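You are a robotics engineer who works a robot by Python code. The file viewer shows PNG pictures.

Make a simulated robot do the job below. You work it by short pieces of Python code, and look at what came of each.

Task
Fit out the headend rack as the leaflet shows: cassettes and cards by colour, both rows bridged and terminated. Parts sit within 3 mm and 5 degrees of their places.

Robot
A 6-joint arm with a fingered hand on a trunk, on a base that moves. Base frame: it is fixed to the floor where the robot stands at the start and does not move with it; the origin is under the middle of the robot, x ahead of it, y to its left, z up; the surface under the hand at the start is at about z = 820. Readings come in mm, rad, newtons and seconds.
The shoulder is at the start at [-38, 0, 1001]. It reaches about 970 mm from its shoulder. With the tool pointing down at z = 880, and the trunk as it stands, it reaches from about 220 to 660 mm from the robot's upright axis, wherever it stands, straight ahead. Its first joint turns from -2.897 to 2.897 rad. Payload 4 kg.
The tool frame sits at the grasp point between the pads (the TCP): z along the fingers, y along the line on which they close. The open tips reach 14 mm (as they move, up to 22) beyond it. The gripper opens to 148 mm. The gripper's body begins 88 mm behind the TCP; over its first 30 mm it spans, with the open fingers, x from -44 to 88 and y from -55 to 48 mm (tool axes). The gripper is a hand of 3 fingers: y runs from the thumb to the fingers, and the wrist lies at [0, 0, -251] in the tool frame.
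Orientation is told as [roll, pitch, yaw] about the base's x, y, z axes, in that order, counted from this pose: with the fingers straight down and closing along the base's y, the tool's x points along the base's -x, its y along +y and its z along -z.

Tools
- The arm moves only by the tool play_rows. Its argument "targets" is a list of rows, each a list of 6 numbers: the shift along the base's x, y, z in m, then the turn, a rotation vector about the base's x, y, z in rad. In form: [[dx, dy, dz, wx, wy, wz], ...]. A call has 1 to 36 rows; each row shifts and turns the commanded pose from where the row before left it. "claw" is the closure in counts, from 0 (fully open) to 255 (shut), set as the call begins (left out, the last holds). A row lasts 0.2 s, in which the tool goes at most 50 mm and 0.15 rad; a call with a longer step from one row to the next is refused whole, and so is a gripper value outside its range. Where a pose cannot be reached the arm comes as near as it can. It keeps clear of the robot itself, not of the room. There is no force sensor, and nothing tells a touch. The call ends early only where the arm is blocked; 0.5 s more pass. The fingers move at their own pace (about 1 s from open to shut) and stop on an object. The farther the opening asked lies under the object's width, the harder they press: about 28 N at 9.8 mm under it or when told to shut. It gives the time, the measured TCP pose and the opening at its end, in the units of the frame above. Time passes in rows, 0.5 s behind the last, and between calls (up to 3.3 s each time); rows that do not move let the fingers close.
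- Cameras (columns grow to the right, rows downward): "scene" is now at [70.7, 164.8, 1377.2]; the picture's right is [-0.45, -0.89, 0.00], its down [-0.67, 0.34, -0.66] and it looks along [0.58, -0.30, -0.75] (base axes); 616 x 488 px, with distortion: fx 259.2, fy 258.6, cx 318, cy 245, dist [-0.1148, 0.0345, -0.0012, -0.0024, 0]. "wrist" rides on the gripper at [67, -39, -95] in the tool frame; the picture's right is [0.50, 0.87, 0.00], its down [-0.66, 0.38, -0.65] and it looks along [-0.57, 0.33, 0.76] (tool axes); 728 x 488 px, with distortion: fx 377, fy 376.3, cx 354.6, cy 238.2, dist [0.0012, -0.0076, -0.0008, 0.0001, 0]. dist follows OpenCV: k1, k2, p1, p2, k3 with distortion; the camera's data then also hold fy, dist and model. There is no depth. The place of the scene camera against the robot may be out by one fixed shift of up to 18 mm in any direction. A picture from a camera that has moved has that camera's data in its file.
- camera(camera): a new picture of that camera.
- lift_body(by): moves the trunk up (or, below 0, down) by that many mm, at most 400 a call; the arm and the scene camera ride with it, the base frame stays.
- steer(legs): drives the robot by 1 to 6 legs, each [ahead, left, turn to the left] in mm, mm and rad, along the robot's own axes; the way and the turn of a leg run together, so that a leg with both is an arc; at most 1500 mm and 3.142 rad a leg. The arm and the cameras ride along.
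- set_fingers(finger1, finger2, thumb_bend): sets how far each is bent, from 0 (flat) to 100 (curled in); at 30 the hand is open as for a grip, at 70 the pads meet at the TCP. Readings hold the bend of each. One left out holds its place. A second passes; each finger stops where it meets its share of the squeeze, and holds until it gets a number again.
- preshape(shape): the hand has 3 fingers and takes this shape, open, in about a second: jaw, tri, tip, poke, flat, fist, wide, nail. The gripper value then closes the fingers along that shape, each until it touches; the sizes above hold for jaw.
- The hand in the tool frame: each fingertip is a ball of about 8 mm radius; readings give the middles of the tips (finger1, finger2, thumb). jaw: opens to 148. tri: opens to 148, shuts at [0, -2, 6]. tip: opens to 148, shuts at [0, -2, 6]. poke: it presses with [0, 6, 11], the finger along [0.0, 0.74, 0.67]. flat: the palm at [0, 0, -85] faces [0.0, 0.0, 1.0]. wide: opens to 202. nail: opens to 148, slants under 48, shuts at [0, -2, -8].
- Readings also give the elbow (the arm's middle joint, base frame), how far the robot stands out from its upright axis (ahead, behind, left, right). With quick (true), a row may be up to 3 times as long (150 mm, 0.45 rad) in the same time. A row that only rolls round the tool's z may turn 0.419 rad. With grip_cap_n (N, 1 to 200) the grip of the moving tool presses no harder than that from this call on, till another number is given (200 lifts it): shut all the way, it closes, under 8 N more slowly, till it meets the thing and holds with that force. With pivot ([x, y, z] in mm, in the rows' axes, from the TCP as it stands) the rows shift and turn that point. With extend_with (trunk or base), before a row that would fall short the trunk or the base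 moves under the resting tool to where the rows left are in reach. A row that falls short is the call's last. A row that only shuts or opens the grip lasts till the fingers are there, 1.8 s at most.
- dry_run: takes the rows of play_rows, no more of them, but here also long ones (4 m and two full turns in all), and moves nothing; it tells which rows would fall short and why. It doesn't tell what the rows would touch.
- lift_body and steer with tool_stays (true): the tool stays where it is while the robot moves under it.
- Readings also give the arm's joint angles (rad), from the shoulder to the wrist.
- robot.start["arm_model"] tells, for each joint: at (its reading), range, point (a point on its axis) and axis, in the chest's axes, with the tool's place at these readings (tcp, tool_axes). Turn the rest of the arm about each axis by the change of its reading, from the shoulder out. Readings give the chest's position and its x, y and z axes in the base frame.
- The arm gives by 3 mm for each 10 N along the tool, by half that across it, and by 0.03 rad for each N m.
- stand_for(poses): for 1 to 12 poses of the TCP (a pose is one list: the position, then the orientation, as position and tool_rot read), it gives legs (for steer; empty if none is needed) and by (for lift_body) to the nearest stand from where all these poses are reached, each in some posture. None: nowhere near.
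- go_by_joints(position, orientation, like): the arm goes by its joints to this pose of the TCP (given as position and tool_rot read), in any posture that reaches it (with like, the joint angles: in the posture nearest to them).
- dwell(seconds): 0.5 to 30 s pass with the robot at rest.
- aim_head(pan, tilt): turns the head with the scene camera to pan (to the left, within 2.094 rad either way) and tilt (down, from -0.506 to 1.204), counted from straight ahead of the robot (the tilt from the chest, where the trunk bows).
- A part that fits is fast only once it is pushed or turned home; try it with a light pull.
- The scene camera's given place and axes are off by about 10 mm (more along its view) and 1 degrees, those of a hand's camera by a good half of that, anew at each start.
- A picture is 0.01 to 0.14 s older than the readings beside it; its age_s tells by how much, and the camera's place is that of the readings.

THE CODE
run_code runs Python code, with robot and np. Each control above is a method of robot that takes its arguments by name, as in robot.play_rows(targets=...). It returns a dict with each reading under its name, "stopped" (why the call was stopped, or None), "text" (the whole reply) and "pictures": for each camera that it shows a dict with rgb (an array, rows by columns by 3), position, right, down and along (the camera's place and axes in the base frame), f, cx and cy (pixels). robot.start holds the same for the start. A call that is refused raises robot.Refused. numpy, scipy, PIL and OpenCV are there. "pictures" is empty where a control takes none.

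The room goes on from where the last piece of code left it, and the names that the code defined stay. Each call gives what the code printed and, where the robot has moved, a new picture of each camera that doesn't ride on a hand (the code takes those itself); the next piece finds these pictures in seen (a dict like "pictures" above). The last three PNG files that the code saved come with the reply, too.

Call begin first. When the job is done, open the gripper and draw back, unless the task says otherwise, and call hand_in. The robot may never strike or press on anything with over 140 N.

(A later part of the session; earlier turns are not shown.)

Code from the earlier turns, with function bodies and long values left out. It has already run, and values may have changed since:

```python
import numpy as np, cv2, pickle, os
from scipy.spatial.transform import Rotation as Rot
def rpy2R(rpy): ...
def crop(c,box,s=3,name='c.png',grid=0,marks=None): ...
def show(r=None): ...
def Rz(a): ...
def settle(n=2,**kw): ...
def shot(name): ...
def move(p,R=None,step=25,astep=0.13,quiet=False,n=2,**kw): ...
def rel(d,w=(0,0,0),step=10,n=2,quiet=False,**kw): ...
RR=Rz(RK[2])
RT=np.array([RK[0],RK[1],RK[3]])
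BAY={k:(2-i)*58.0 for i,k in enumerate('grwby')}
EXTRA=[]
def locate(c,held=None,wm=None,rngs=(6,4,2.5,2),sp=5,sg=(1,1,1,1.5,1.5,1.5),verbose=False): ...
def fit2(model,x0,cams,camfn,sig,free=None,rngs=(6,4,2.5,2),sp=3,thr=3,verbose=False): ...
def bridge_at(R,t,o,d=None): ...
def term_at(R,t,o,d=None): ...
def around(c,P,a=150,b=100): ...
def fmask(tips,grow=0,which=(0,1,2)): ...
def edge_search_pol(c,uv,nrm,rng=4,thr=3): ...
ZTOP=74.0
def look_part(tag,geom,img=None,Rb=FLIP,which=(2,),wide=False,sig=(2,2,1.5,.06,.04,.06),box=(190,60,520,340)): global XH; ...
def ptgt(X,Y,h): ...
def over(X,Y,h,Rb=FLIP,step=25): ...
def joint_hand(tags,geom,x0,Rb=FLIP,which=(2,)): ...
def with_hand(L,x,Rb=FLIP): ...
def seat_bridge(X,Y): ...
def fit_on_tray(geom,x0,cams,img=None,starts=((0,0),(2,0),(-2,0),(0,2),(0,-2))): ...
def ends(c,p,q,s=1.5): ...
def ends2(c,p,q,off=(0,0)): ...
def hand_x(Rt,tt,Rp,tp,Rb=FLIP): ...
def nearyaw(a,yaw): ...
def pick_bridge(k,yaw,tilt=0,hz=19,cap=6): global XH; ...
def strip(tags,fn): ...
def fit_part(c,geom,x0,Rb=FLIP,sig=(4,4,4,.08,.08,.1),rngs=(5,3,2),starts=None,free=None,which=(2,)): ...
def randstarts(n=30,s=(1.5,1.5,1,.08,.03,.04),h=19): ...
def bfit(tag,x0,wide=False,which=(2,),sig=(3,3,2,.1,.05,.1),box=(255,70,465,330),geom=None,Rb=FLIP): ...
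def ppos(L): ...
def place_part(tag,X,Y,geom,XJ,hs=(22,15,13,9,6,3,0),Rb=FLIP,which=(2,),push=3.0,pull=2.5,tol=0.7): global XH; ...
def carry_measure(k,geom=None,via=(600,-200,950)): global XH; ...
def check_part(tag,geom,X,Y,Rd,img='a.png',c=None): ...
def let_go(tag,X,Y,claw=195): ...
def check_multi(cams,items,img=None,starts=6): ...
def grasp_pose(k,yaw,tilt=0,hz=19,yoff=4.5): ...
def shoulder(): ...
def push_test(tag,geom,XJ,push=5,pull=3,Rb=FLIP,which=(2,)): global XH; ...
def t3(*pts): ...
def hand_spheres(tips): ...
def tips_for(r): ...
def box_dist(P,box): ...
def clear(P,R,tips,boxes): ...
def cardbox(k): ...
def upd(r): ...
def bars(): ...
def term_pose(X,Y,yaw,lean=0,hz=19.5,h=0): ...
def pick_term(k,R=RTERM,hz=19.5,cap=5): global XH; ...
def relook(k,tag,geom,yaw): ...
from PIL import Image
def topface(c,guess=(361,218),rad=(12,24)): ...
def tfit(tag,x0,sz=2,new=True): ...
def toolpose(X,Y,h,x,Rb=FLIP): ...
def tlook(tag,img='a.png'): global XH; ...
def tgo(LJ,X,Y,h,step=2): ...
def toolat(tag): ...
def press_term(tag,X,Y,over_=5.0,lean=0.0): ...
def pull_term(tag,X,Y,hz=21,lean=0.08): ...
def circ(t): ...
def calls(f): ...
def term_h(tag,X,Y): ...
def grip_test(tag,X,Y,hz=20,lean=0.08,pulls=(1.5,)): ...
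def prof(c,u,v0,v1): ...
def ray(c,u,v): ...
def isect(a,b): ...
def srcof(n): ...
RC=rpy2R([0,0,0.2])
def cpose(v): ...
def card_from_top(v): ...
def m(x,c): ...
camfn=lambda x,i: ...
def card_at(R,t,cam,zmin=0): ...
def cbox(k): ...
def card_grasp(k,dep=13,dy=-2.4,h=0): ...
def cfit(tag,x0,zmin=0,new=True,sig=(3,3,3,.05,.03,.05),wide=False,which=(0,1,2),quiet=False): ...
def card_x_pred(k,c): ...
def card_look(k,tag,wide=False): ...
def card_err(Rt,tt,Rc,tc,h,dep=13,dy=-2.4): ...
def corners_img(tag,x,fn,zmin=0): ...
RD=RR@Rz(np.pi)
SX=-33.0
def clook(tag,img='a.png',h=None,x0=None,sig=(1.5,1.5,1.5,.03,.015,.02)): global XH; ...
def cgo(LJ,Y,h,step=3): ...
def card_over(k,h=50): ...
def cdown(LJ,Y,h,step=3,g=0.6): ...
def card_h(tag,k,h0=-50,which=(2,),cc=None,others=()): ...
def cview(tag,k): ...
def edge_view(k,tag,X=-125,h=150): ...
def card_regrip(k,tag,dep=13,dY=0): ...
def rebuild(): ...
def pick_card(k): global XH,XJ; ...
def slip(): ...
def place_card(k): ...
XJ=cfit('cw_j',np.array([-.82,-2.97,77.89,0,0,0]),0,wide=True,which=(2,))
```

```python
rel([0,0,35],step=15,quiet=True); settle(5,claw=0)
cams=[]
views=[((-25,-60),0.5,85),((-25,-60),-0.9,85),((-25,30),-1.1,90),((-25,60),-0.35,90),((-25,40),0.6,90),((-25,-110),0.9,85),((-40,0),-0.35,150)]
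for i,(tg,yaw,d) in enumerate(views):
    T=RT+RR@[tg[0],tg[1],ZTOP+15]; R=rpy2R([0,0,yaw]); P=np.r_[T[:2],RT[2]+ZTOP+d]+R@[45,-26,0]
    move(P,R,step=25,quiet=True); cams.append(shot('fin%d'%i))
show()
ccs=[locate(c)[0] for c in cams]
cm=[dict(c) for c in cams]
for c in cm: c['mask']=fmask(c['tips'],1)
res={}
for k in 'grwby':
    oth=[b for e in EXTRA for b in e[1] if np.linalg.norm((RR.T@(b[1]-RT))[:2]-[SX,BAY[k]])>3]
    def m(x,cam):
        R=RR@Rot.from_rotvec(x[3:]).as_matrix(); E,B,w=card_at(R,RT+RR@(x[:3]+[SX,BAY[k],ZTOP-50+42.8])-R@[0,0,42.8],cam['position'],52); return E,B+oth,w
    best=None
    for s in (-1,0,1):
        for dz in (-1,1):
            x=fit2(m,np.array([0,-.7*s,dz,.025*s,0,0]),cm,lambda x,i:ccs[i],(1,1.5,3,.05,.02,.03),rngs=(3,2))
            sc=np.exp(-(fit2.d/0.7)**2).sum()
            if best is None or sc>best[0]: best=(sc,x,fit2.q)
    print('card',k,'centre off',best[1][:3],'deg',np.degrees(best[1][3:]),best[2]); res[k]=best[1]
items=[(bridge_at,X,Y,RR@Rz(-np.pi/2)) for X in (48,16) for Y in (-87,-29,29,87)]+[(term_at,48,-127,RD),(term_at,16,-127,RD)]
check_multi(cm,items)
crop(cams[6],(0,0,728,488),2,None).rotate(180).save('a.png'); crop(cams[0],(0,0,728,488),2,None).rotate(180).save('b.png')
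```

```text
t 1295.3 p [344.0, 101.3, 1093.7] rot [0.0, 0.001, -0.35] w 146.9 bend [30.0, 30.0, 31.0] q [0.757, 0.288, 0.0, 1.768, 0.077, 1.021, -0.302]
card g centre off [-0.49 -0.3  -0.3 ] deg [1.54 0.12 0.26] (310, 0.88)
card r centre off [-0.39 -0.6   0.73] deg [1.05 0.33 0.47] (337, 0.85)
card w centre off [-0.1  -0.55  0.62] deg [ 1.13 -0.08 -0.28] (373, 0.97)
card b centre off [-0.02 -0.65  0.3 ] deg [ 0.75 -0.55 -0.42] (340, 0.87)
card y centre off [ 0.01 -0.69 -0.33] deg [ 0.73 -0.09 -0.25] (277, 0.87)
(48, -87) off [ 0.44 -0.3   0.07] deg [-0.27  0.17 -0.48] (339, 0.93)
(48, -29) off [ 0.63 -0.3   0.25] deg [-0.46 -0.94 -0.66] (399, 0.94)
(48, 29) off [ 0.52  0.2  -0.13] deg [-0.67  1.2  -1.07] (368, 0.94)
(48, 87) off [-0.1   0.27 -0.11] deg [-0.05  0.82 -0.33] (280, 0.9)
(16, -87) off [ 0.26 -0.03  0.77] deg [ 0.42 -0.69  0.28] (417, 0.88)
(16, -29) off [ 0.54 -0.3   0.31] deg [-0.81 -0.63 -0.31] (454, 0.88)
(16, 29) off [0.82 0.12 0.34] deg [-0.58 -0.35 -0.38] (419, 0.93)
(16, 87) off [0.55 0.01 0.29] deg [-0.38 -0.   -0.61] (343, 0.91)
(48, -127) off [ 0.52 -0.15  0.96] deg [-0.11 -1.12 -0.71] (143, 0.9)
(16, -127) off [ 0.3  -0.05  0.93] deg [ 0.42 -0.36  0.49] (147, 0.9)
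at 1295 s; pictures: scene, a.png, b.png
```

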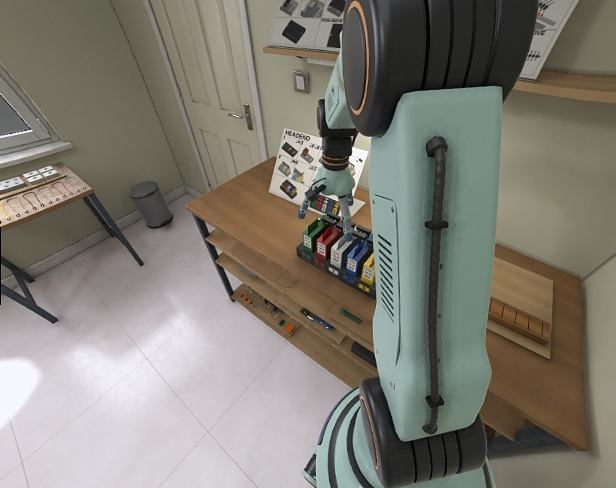

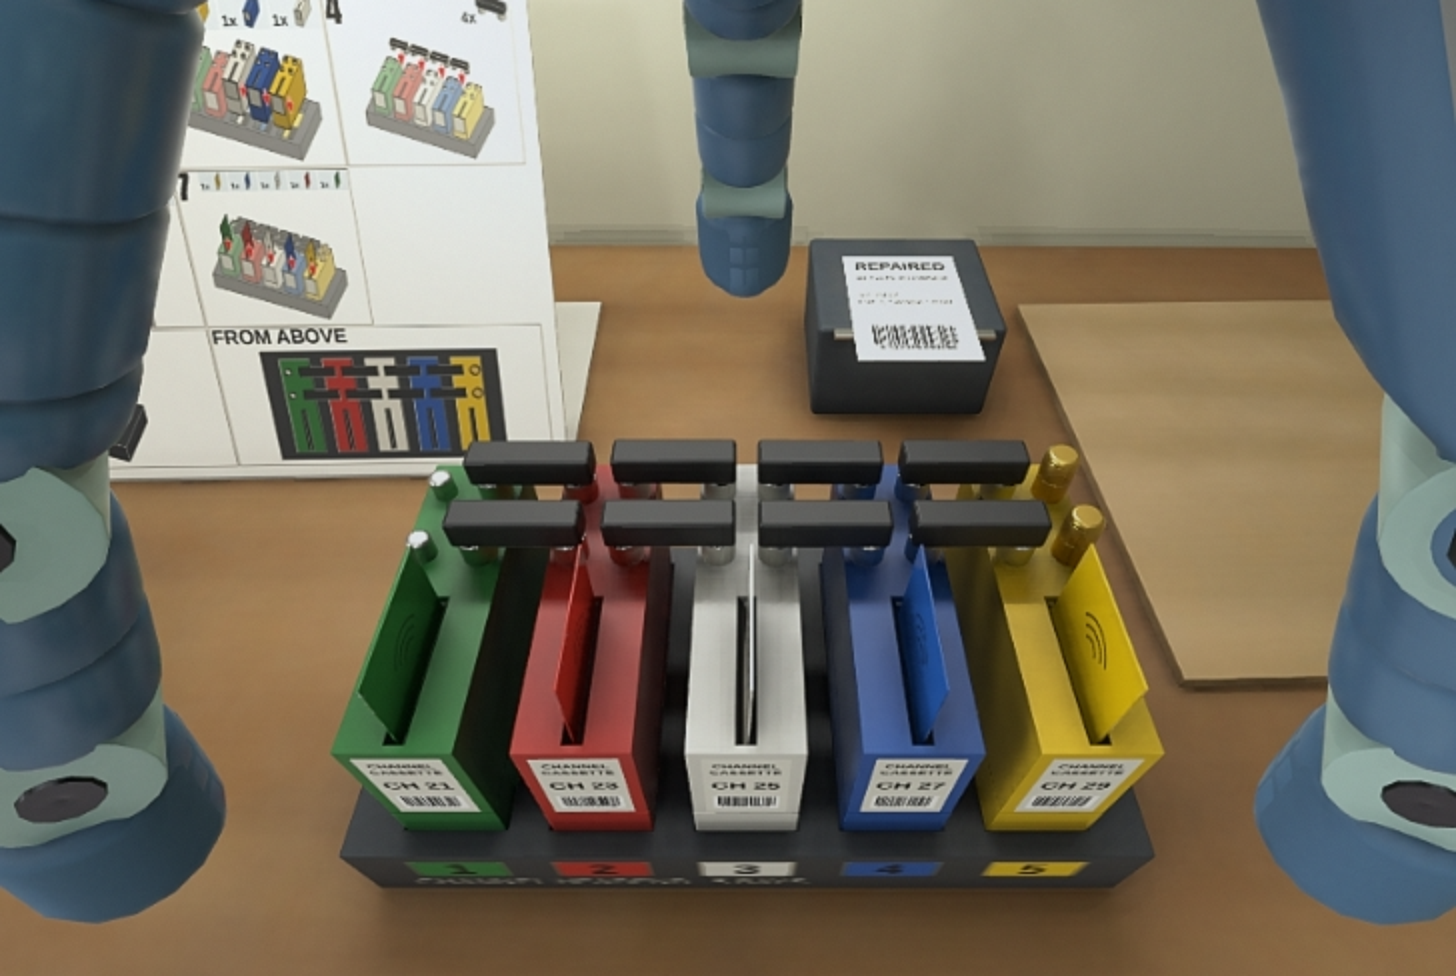

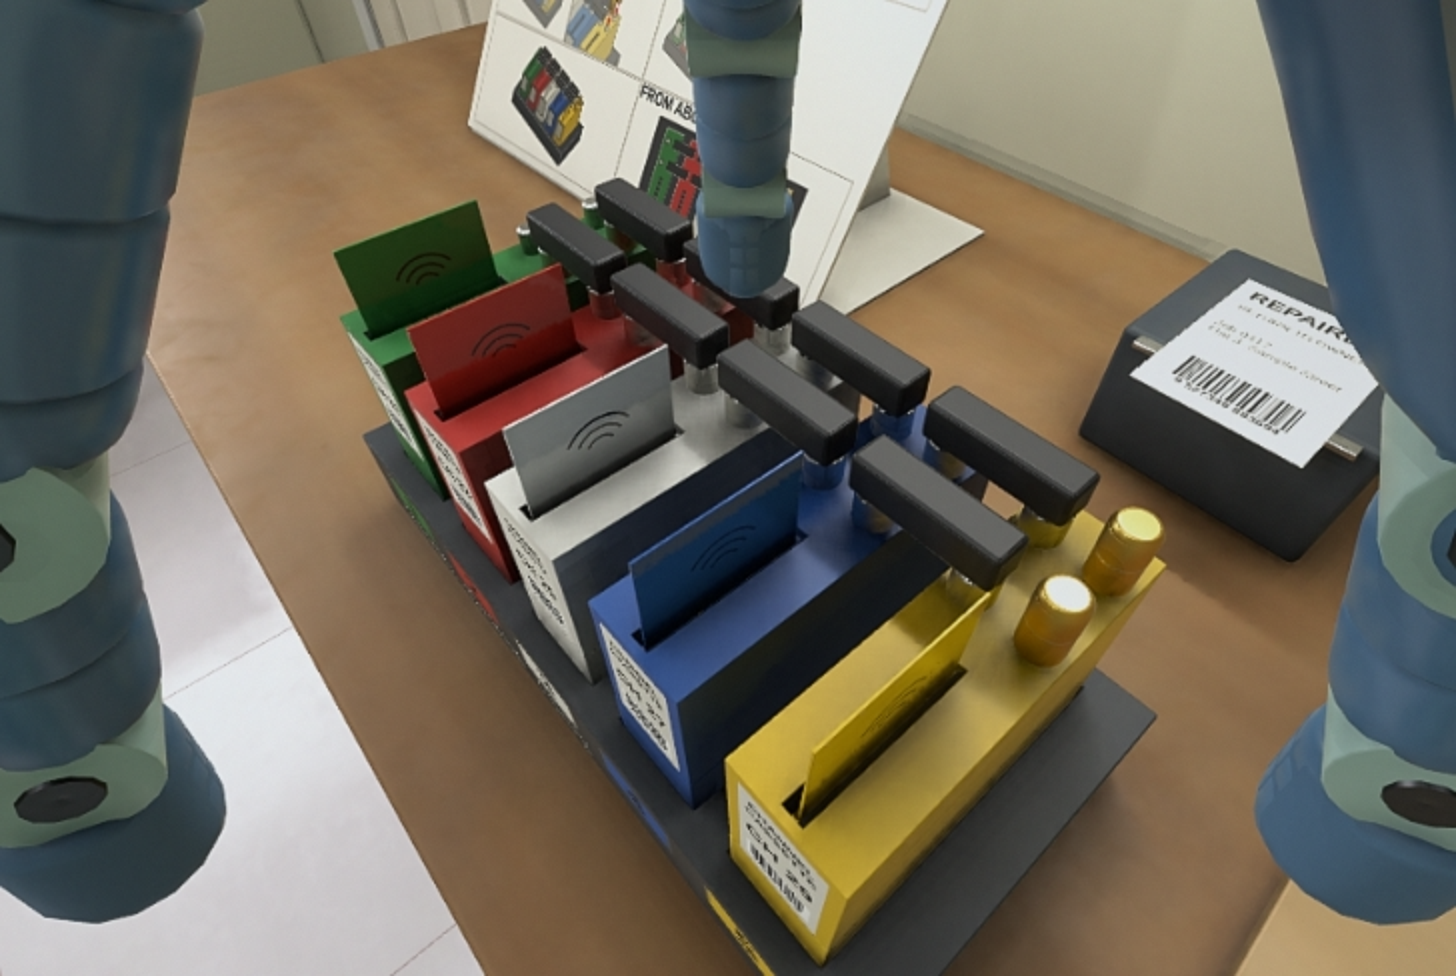

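```python
move([330,40,1130],step=20,quiet=True,n=0); move([400,-230,1130],[0,0,0.2],step=25)
r=robot.dwell(seconds=2); print(r['position'],r['width'])
c=robot.camera(camera='scene')['pictures']['scene']
Image.fromarray(c['rgb'][120:360,200:560]).resize((1440,960),Image.BICUBIC).save('a.png')
```

```text
t 1299.3 p [400.7, -228.9, 1129.5] rot [0.003, -0.007, 0.199] w 146.9 bend [30.0, 30.0, 31.0] q [1.564, -0.063, 0.0, 2.192, 0.115, 1.009, -1.684]
[400.5, -228.9, 1129.7] 146.9
at 1301 s; pictures: scene, a.png
```

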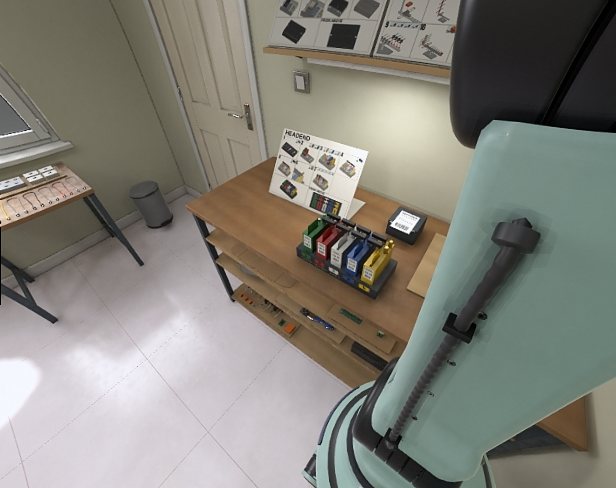

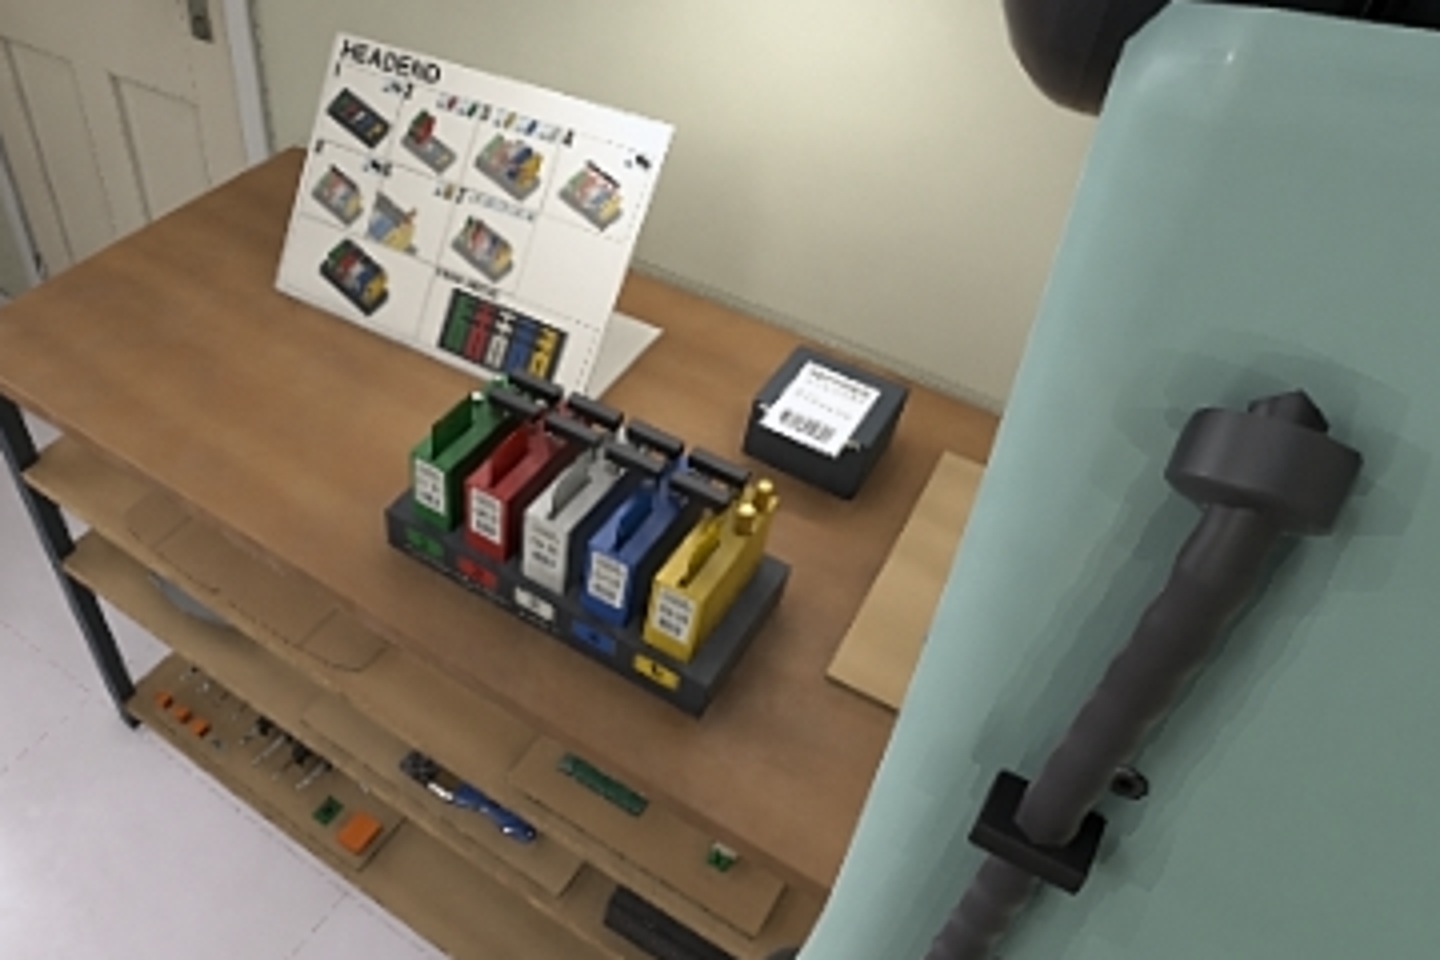

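Request:
hand_in()

```text
Handed in.
```

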